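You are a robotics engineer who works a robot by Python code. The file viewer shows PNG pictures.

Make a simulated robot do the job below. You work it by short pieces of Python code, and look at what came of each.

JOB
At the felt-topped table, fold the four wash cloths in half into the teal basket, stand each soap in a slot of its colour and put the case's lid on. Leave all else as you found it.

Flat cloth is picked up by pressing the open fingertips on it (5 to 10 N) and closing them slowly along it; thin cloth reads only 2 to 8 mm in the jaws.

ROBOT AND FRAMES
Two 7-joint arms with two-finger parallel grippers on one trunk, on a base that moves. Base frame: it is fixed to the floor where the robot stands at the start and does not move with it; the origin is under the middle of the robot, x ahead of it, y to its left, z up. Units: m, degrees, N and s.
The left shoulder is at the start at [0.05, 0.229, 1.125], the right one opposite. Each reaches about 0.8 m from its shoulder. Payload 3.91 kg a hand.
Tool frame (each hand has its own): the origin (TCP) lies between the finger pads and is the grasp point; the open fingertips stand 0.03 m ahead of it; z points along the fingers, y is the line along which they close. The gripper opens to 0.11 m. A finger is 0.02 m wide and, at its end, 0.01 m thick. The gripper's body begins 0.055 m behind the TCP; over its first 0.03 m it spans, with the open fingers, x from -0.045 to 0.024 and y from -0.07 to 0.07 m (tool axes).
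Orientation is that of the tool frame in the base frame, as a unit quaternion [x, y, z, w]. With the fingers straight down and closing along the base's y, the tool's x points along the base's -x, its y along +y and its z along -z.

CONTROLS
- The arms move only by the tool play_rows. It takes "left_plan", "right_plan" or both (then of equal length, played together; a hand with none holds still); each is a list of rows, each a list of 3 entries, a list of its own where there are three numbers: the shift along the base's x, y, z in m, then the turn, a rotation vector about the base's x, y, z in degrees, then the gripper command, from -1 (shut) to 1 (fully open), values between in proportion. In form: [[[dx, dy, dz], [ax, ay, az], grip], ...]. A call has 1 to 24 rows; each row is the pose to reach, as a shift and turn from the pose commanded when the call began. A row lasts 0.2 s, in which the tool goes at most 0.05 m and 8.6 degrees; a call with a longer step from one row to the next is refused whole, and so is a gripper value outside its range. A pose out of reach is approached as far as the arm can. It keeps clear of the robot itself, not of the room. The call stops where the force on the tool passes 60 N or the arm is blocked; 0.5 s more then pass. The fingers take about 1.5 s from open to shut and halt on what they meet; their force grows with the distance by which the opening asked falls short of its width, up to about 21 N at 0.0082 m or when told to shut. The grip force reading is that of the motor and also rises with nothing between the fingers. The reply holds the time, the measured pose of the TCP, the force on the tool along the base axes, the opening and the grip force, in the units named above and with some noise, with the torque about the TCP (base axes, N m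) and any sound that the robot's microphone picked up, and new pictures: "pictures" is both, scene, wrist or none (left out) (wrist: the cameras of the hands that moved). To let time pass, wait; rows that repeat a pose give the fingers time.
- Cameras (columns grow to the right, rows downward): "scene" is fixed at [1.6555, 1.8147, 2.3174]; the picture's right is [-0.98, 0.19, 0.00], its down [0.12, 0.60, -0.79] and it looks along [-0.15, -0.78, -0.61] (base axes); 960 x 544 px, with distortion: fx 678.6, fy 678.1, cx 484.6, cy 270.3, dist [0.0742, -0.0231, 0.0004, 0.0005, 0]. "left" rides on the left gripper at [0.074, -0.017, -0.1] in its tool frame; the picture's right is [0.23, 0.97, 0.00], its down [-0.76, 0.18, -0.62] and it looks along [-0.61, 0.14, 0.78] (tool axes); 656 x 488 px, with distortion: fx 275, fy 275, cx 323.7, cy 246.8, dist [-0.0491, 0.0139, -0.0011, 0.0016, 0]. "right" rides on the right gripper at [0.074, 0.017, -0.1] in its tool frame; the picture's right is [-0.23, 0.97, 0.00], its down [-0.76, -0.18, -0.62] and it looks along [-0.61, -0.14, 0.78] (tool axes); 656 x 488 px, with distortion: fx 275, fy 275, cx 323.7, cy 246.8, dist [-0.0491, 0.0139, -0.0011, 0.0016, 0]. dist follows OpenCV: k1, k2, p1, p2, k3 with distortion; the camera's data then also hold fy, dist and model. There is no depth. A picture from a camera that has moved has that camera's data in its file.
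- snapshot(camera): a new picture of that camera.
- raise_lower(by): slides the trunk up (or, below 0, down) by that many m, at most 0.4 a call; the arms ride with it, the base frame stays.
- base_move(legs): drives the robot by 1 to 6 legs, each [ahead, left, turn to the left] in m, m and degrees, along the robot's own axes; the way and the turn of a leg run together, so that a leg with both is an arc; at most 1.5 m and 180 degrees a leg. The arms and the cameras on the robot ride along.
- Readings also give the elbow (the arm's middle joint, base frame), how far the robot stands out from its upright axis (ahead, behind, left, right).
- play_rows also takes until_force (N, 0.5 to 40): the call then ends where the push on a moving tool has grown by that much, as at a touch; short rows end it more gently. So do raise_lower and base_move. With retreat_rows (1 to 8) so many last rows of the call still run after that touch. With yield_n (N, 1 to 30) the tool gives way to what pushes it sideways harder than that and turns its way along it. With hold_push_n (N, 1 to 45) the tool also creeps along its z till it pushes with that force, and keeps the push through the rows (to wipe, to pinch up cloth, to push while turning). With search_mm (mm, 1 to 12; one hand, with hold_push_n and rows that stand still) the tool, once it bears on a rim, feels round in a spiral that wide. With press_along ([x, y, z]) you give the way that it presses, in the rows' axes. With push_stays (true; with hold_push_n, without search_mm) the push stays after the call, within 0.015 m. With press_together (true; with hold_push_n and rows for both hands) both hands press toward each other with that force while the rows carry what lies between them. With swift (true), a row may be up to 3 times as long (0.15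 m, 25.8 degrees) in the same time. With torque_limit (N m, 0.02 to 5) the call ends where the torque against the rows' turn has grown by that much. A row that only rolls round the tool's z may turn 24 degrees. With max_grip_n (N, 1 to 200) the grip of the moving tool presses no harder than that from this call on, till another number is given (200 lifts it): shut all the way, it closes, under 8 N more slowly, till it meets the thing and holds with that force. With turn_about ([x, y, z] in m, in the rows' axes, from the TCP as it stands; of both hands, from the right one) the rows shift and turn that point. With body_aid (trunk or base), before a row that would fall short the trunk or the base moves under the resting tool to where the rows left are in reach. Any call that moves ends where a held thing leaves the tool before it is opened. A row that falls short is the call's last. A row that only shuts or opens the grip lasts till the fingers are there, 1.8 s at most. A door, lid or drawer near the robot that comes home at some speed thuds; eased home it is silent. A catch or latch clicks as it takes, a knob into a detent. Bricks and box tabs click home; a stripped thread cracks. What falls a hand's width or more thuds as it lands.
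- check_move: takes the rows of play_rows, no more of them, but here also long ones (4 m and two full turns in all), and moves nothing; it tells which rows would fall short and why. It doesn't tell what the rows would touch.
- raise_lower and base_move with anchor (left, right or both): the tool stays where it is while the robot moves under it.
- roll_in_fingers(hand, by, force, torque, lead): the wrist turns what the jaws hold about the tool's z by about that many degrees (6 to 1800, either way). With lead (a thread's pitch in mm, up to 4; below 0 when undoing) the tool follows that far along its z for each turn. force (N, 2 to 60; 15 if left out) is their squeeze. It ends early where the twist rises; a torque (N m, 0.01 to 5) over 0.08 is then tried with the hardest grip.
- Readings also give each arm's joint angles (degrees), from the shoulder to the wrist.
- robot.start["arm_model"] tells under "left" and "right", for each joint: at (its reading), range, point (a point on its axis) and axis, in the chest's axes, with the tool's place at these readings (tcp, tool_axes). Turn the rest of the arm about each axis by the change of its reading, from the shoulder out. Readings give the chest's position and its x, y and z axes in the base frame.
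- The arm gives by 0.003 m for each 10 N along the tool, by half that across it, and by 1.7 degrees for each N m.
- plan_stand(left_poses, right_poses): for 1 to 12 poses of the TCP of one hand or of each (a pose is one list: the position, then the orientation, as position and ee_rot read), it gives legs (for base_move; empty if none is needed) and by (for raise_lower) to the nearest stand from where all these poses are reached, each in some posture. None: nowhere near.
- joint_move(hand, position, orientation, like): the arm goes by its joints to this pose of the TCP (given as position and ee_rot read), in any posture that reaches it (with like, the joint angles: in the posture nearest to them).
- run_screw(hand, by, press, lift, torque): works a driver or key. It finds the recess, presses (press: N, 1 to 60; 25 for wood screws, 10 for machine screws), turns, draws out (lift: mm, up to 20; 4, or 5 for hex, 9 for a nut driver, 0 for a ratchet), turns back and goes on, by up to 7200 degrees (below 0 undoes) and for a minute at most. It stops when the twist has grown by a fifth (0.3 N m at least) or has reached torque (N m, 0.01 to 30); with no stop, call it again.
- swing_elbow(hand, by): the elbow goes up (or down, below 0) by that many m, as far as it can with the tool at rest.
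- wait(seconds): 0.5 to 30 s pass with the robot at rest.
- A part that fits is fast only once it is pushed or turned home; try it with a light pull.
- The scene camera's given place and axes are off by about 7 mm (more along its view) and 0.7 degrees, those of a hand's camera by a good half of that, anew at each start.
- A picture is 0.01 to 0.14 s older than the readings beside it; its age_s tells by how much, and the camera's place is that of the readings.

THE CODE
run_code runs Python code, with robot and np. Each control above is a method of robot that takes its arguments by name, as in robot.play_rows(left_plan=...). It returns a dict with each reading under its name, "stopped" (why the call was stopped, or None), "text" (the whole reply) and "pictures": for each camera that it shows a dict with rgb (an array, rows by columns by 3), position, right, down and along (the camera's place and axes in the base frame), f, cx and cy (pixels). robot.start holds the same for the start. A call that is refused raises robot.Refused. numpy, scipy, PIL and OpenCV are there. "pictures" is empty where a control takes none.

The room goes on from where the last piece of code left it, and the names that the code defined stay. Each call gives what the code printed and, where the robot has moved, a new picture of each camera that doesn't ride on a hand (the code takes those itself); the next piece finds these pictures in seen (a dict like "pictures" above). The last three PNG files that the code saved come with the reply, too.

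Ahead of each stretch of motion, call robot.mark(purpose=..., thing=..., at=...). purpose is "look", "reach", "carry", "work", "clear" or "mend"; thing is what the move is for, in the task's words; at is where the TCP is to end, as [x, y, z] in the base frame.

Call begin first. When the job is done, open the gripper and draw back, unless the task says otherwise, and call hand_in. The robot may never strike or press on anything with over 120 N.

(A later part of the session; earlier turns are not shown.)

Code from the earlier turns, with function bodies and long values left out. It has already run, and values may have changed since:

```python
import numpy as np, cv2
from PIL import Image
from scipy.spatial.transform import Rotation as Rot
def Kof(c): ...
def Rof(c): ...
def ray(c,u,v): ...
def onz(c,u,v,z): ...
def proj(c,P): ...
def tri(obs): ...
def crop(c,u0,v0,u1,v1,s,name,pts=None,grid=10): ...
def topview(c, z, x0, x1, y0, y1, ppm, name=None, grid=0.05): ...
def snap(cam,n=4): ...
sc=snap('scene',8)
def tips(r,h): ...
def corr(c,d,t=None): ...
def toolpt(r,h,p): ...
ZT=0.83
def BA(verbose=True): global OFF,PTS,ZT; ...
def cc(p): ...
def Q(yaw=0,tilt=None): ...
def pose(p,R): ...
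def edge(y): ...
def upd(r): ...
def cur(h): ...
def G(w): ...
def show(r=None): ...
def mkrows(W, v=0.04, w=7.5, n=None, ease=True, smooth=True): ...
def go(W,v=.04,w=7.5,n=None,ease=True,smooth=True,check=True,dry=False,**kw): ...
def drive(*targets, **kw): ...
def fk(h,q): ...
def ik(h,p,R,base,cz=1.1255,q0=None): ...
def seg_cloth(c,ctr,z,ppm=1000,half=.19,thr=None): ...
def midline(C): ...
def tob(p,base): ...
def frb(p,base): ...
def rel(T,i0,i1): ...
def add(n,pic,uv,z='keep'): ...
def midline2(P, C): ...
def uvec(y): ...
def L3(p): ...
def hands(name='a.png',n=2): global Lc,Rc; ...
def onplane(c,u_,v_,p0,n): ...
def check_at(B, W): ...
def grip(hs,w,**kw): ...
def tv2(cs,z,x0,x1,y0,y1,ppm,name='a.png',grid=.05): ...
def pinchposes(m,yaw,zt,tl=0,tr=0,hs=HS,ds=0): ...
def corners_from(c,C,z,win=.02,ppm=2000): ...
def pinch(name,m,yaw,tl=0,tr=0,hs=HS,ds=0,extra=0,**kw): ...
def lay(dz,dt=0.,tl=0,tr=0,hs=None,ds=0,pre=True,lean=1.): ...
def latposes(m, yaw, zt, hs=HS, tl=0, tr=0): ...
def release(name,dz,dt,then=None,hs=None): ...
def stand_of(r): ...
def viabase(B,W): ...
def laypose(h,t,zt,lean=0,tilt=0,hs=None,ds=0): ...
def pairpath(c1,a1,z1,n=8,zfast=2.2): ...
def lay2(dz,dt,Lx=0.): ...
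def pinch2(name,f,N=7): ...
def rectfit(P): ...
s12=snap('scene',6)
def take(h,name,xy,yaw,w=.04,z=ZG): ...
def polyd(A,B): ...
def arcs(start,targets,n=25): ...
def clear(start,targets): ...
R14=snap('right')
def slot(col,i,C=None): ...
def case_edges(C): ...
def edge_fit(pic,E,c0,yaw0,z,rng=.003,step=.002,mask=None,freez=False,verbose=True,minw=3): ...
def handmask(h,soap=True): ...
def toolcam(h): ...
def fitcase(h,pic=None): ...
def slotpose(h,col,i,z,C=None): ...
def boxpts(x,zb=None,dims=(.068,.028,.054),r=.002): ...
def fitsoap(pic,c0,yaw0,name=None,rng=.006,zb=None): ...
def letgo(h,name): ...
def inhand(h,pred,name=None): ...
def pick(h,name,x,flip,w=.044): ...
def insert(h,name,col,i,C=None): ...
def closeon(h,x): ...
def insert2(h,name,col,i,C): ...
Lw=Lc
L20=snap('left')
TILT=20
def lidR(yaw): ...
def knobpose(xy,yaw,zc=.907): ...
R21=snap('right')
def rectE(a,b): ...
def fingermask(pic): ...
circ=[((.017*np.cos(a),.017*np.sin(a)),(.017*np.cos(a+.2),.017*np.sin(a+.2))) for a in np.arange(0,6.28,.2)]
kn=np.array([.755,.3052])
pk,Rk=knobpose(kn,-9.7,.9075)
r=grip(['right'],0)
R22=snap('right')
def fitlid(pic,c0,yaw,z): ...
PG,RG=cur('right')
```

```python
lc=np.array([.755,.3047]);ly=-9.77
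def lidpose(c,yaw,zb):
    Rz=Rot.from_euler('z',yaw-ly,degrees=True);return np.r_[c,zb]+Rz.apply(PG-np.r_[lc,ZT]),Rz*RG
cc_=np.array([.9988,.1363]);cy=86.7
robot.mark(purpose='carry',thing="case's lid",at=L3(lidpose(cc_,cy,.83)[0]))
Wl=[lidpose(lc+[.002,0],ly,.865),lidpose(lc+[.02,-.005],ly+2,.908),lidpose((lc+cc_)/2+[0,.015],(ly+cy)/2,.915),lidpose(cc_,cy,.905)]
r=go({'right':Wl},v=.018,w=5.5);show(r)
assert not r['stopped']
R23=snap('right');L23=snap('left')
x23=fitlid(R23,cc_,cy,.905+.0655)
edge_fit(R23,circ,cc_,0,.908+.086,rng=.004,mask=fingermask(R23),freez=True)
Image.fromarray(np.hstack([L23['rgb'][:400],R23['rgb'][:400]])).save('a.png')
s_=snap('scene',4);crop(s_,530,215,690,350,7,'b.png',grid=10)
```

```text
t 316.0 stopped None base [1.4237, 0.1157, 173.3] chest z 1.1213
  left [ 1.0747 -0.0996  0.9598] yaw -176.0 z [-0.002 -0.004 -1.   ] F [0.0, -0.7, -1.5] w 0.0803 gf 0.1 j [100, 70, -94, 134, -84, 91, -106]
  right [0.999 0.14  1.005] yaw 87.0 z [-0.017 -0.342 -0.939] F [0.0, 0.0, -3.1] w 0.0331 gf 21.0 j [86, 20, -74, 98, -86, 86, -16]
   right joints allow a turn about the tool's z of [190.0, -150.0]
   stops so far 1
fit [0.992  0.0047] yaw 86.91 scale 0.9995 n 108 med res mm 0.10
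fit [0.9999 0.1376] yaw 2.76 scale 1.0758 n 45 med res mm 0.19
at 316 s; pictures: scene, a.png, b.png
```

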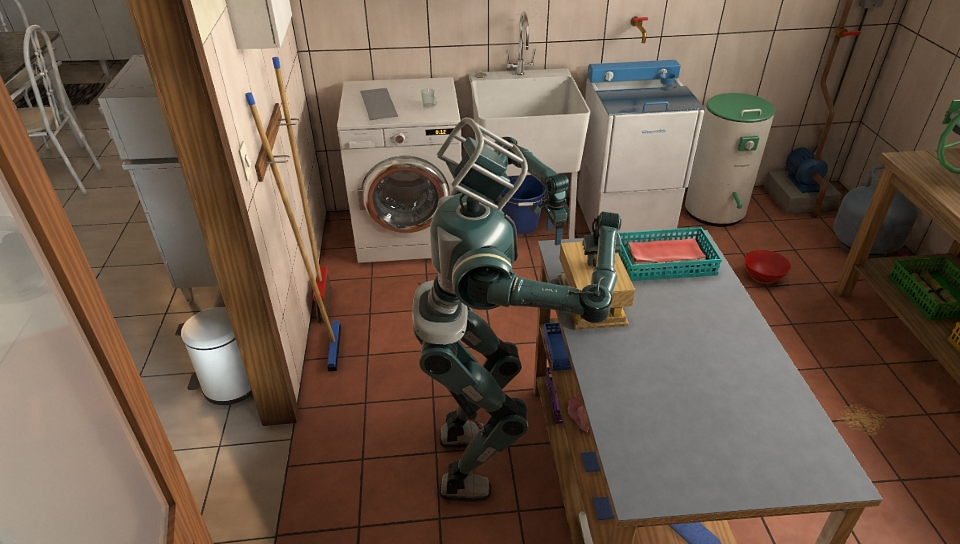

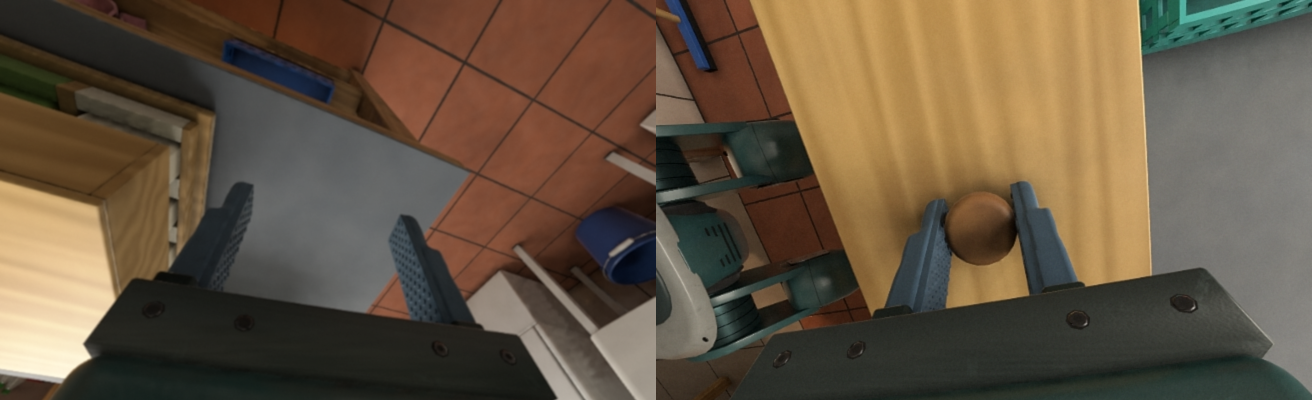

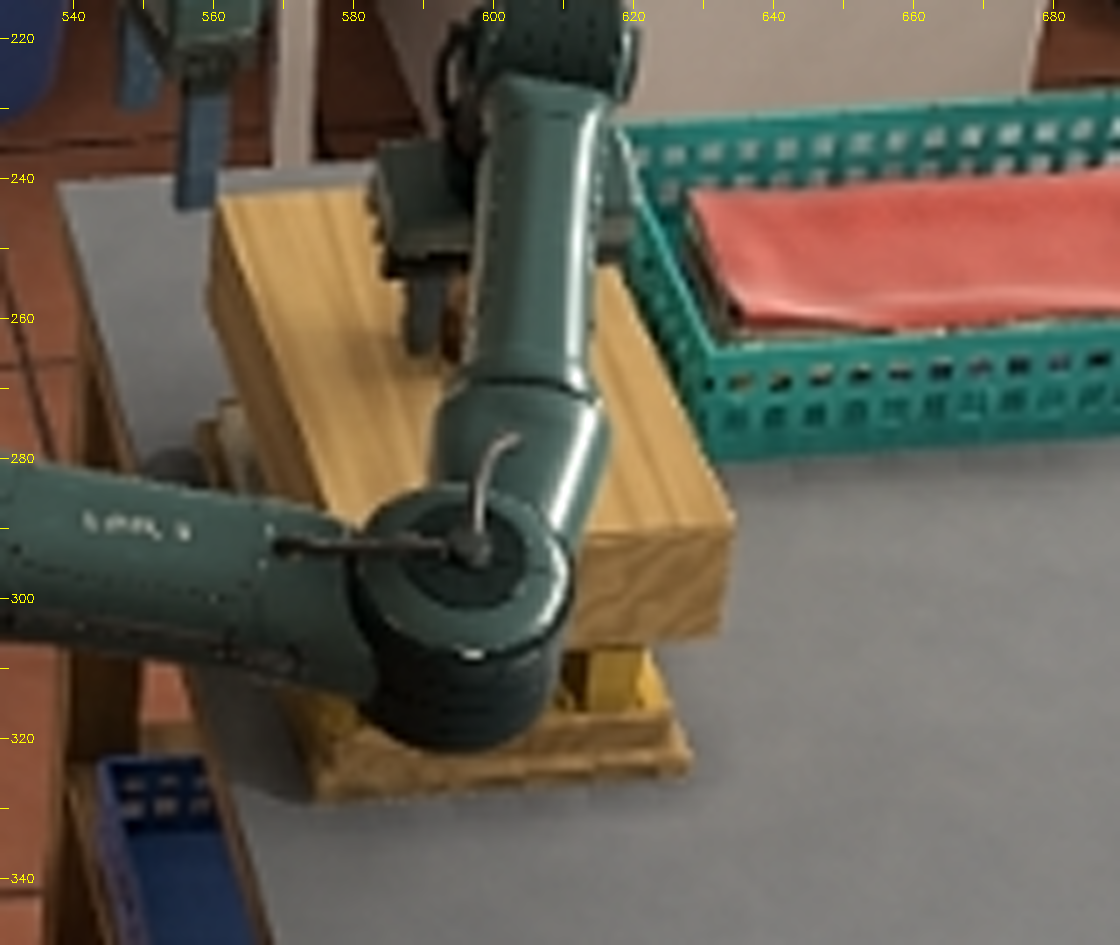

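```python
c=cc(L23);print('lid bottom corner',onz(c,170,146,.905),'top',onz(c,102,203,.9705),'plate corner',onz(c,212,111,.83))
r=go({'right':[lidpose(cc_,cy-.1,.856)]},v=.012);show(r)
L24=snap('left')
tv2([L24],.856,1.0,1.11,-.03,.07,7000,'a.png',grid=.01);a=np.array(Image.open('a.png'))
tv2([L24],.83,1.0,1.11,-.03,.07,7000,'a.png',grid=.01);b_=np.array(Image.open('a.png'));Image.fromarray(np.hstack([a,b_])).save('a.png')
s_=snap('scene',4);crop(s_,545,240,650,340,10,'b.png',grid=10)
```

```text
lid bottom corner [ 1.07980298 -0.00655437  0.905     ] top [ 1.08012948 -0.00896406  0.9705    ] plate corner [ 1.08256804 -0.00613171  0.83      ]
t 317.5 stopped None base [1.4237, 0.1157, 173.3] chest z 1.1213
  left [ 1.0747 -0.0996  0.9598] yaw -176.0 z [-0.002 -0.004 -1.   ] F [-0.1, -0.7, -1.7] w 0.0803 gf 0.1 j [100, 70, -94, 134, -84, 91, -106]
  right [0.9981 0.14   0.9557] yaw 86.4 z [-0.022 -0.342 -0.939] F [-0.3, 0.3, -3.3] w 0.0331 gf 20.7 j [82, 21, -77, 99, -91, 81, -16]
   right joints allow a turn about the tool's z of [190.0, -150.0]
   stops so far 1
at 318 s; pictures: scene, a.png, b.png
```

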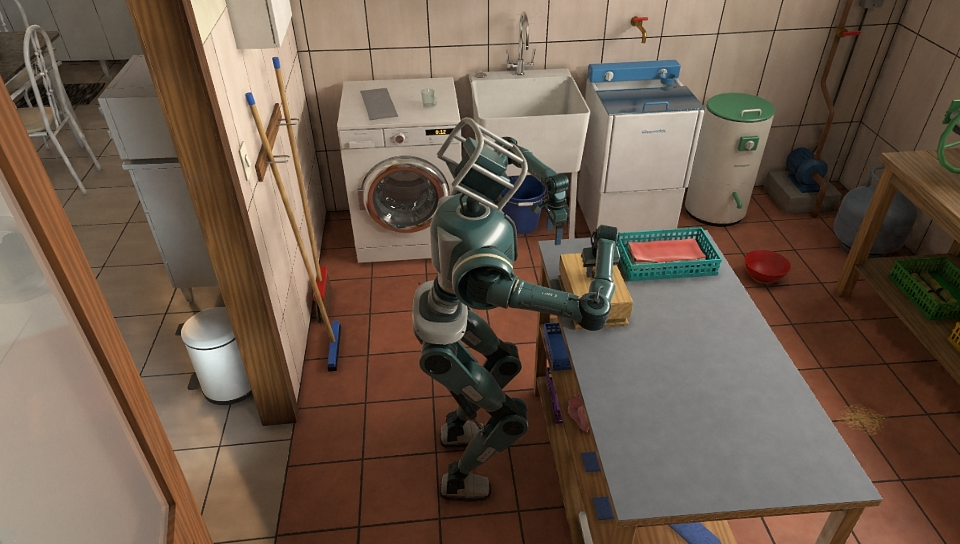

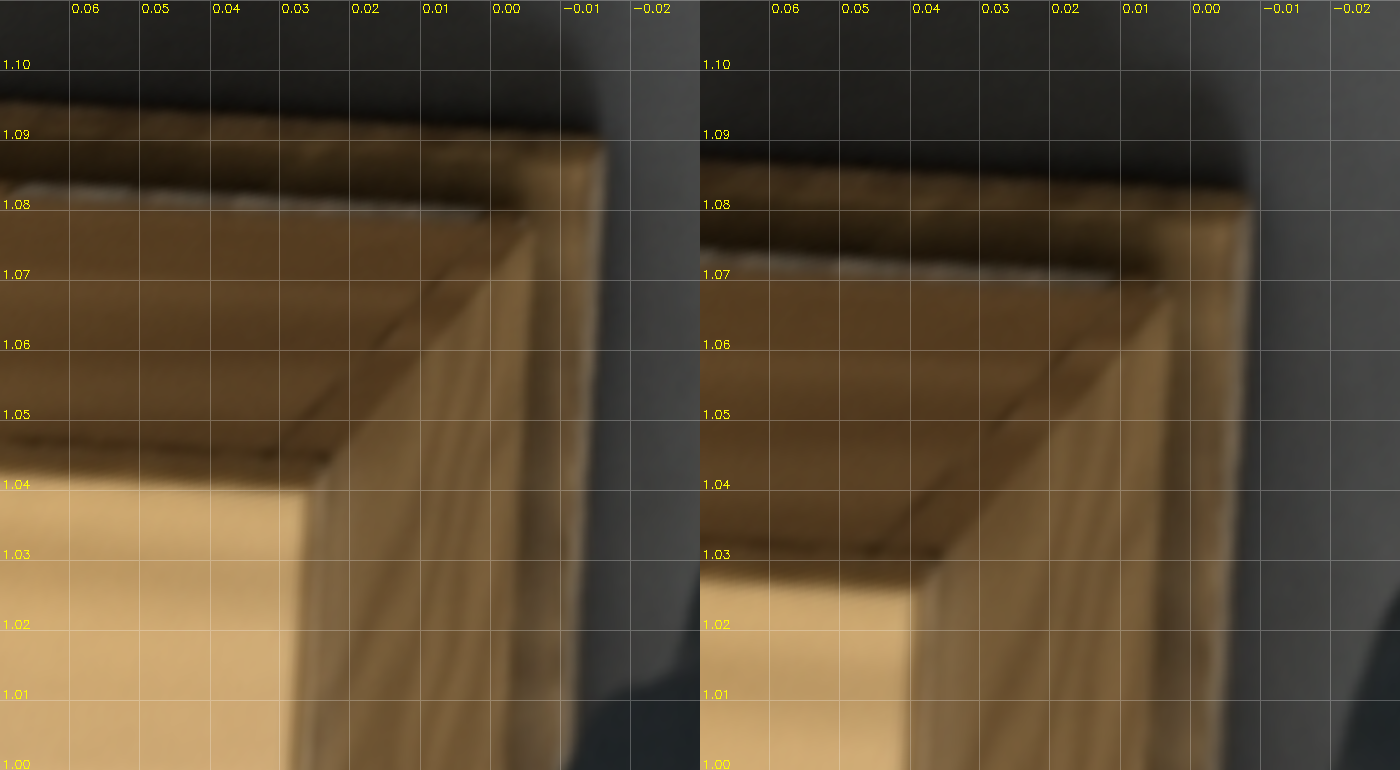

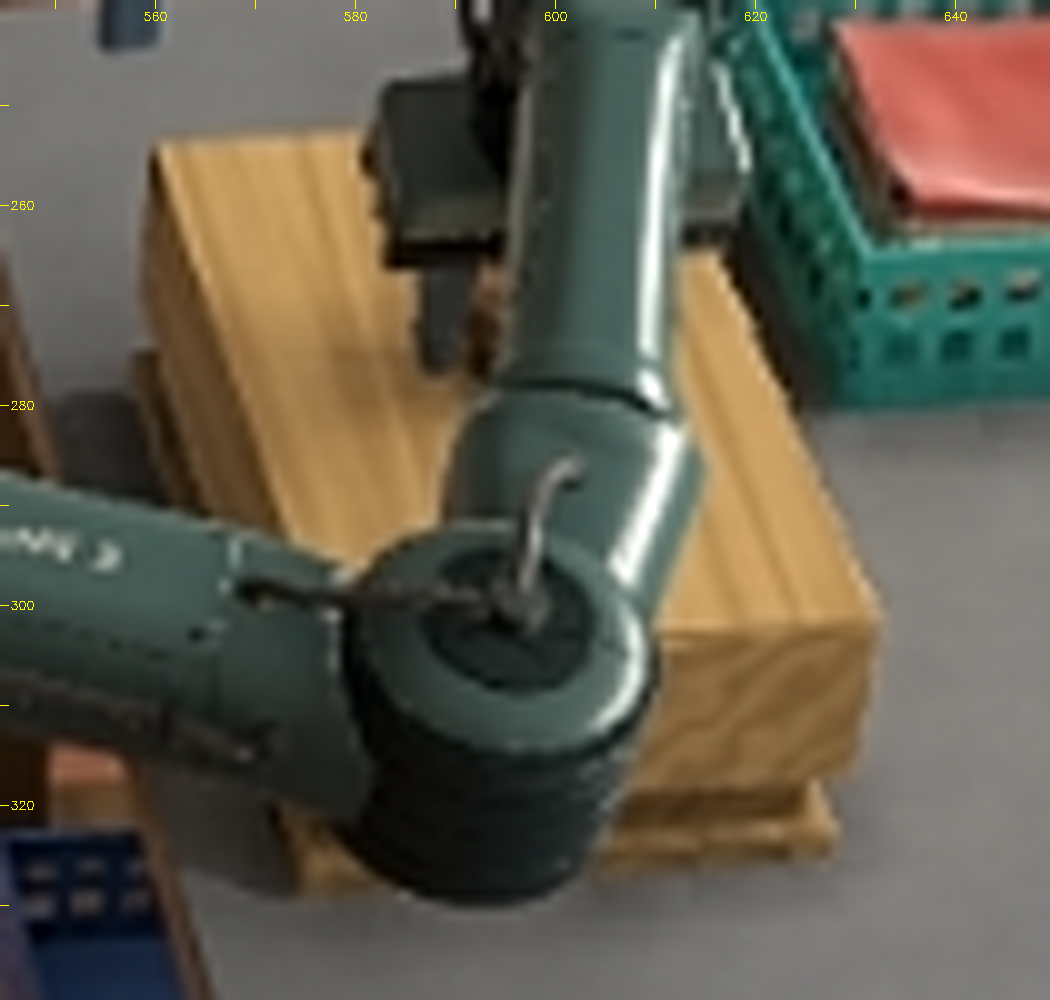

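```python
pe,Re=lidpose(cc_,cy-.1,.823)
robot.mark(purpose='work',thing="case's lid",at=L3(pe+[0,0,.007]))
r=go({'right':[(pe,Re)]},v=.004,ease=False,until_force=12);show(r)
print('lid bottom z',r['right_position'][2]-PG[2]+ZT)
L25=snap('left');R25=snap('right')
crop(L25,60,60,280,300,4,'a.png',grid=10)
s_=snap('scene',4);crop(s_,545,240,650,340,10,'b.png',grid=10)
```

```text
STOPPED stopped in row 9 (right hand): the force on the tool changed by as much as was asked; the commanded pose now lies on the row's line, as far along as the tool got
t 320.0 stopped stopped in row 9 (right hand): the force on the tool changed by as much as was asked; the commanded pose now lies on the row's line, as far along as the tool got base [1.4237, 0.1158, 173.3] chest z 1.1213
  left [ 1.0748 -0.0996  0.9599] yaw -176.0 z [-0.002 -0.004 -1.   ] F [-0.1, -0.8, -1.5] w 0.0803 gf 0.1 j [100, 70, -94, 134, -84, 91, -106]
  right [0.9978 0.1397 0.9325] yaw 86.3 z [-0.025 -0.342 -0.939] F [-0.2, 0.1, -0.2] w 0.0331 gf 20.6 j [79, 21, -79, 99, -93, 79, -17]
   right joints allow a turn about the tool's z of [190.0, -150.0]
   stops so far 1
   stopped in row 9 (right hand) the force on the tool changed by as much as was asked; the commanded pose now lies on the row's line, as far along as the tool got
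lid bottom z 0.8325829903978893
at 320 s; pictures: scene, a.png, b.png
```

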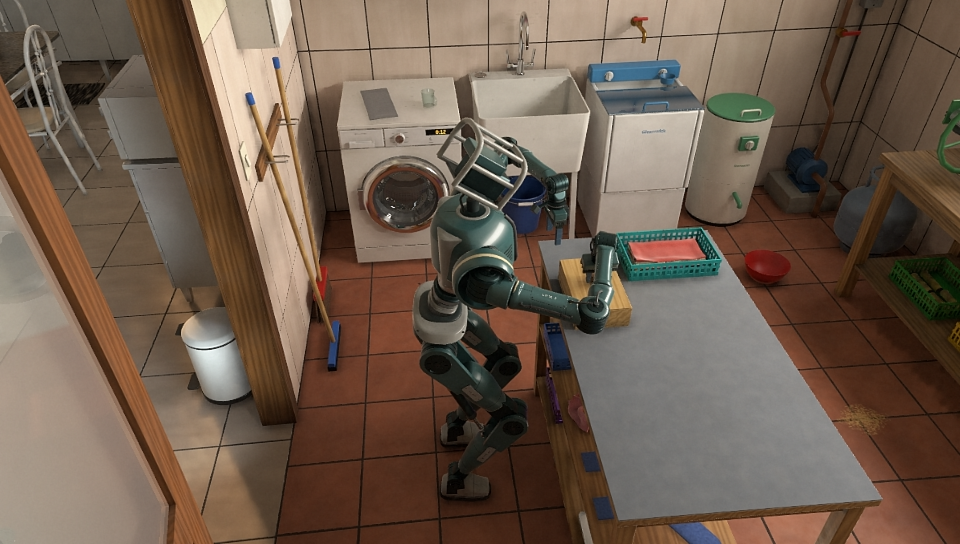

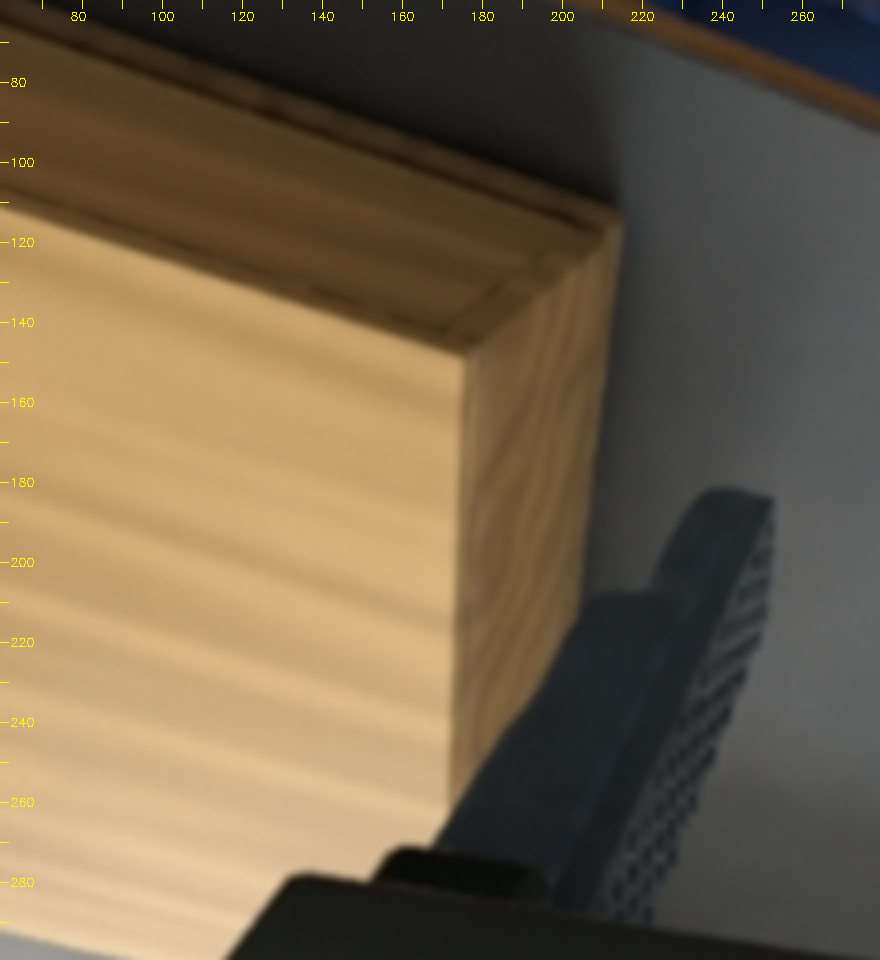

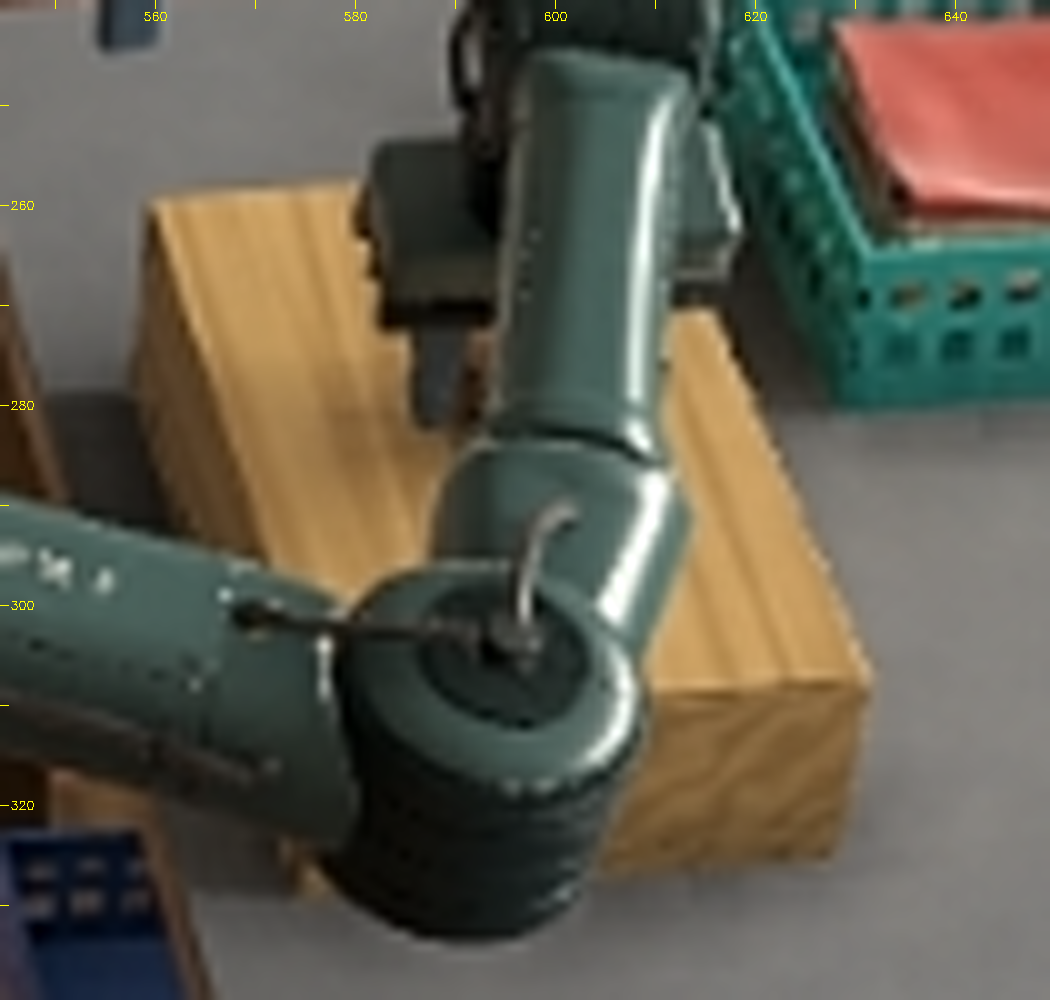

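```python
p0,R0c=cur('right');q0,Lq=cur('left')
robot.mark(purpose='clear',thing="case's lid",at=[1.05,.36,1.07])
r=grip(['right'],.055)
r=go({'right':[(p0+[0,.012,.05],None,G(.065)),(p0+[.015,.07,.115],None,G(.09)),([1.05,.36,1.07],Q(100),1.)],
      'left':[(q0+[0,-.005,.02],None,G(.09)),(q0+[-.005,-.03,.07],None,G(.1)),([1.06,-.15,1.06],None,1.)]},v=.03);show(r)
sF=snap('scene',6);LF=snap('left');RF=snap('right')
crop(sF,530,215,770,360,5,'b.png',grid=10)
Image.fromarray(np.hstack([LF['rgb'][:400],RF['rgb'][:400]])).save('a.png')
d=np.abs(sF['rgb'].astype(int)-sc['rgb'].astype(int)).max(2);Image.fromarray(np.clip(d*3,0,255).astype(np.uint8)).save('c.png')
```

```text
t 323.6 stopped None base [1.4237, 0.1157, 173.3] chest z 1.1206
  left [ 1.0602 -0.1503  1.0601] yaw -175.8 z [-0.006 -0.002 -1.   ] F [0.1, -0.5, -1.1] w 0.1099 gf 0.2 j [110, 75, -84, 125, -72, 107, -116]
  right [1.0494 0.3601 1.0698] yaw 100.1 z [ 0.005  0.003 -1.   ] F [-0.2, -0.3, -0.3] w 0.1086 gf 0.1 j [105, 49, -82, 110, -73, 105, -42]
   left joints allow a turn about the tool's z of [50.0, -290.0]
   right joints allow a turn about the tool's z of [220.0, -130.0]
   stops so far 1
at 324 s; pictures: scene, b.png, a.png, c.png
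```

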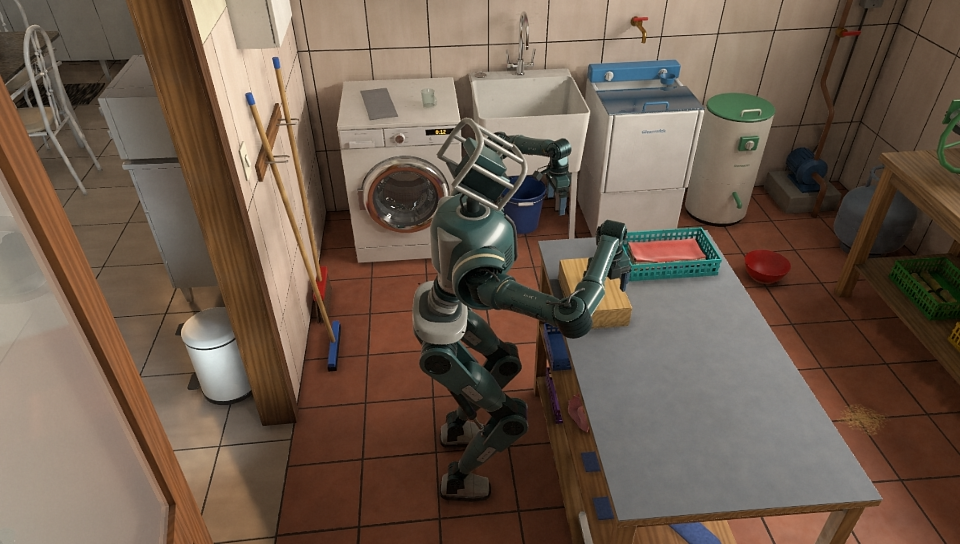

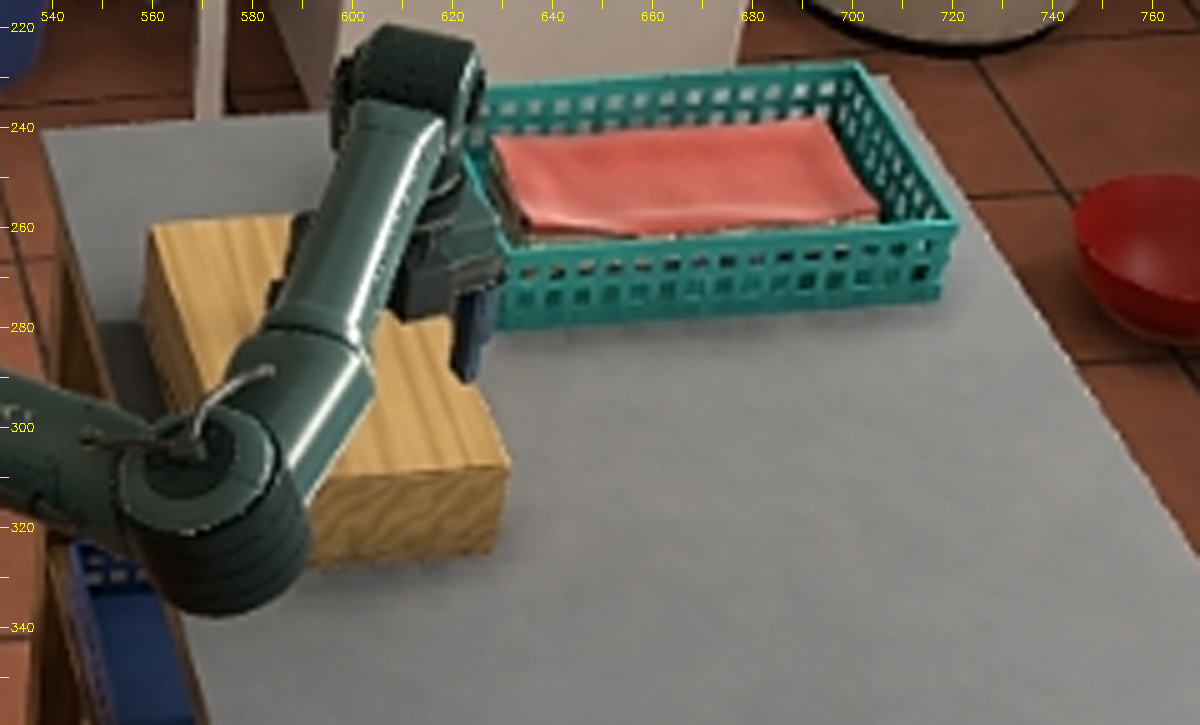

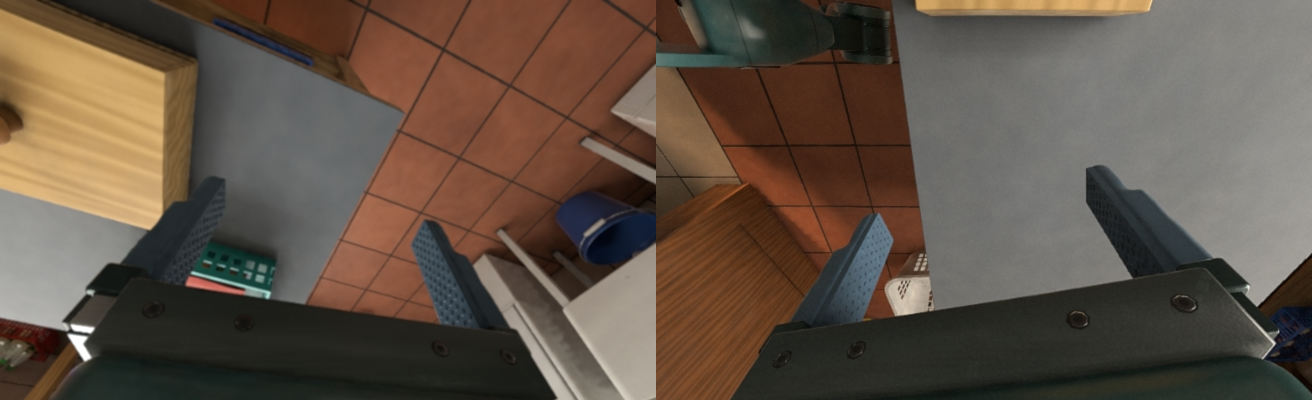

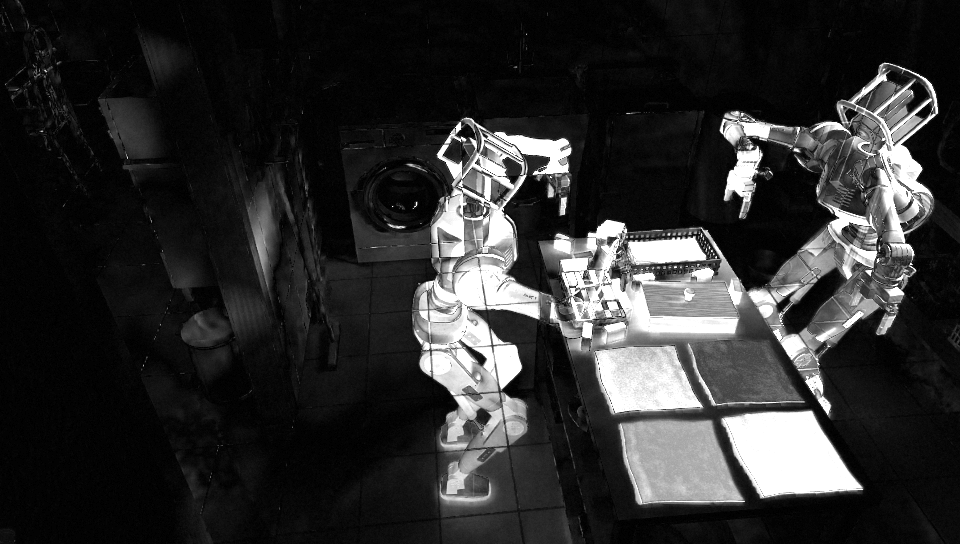

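Request:
hand_in()

```text
Handed in.
```

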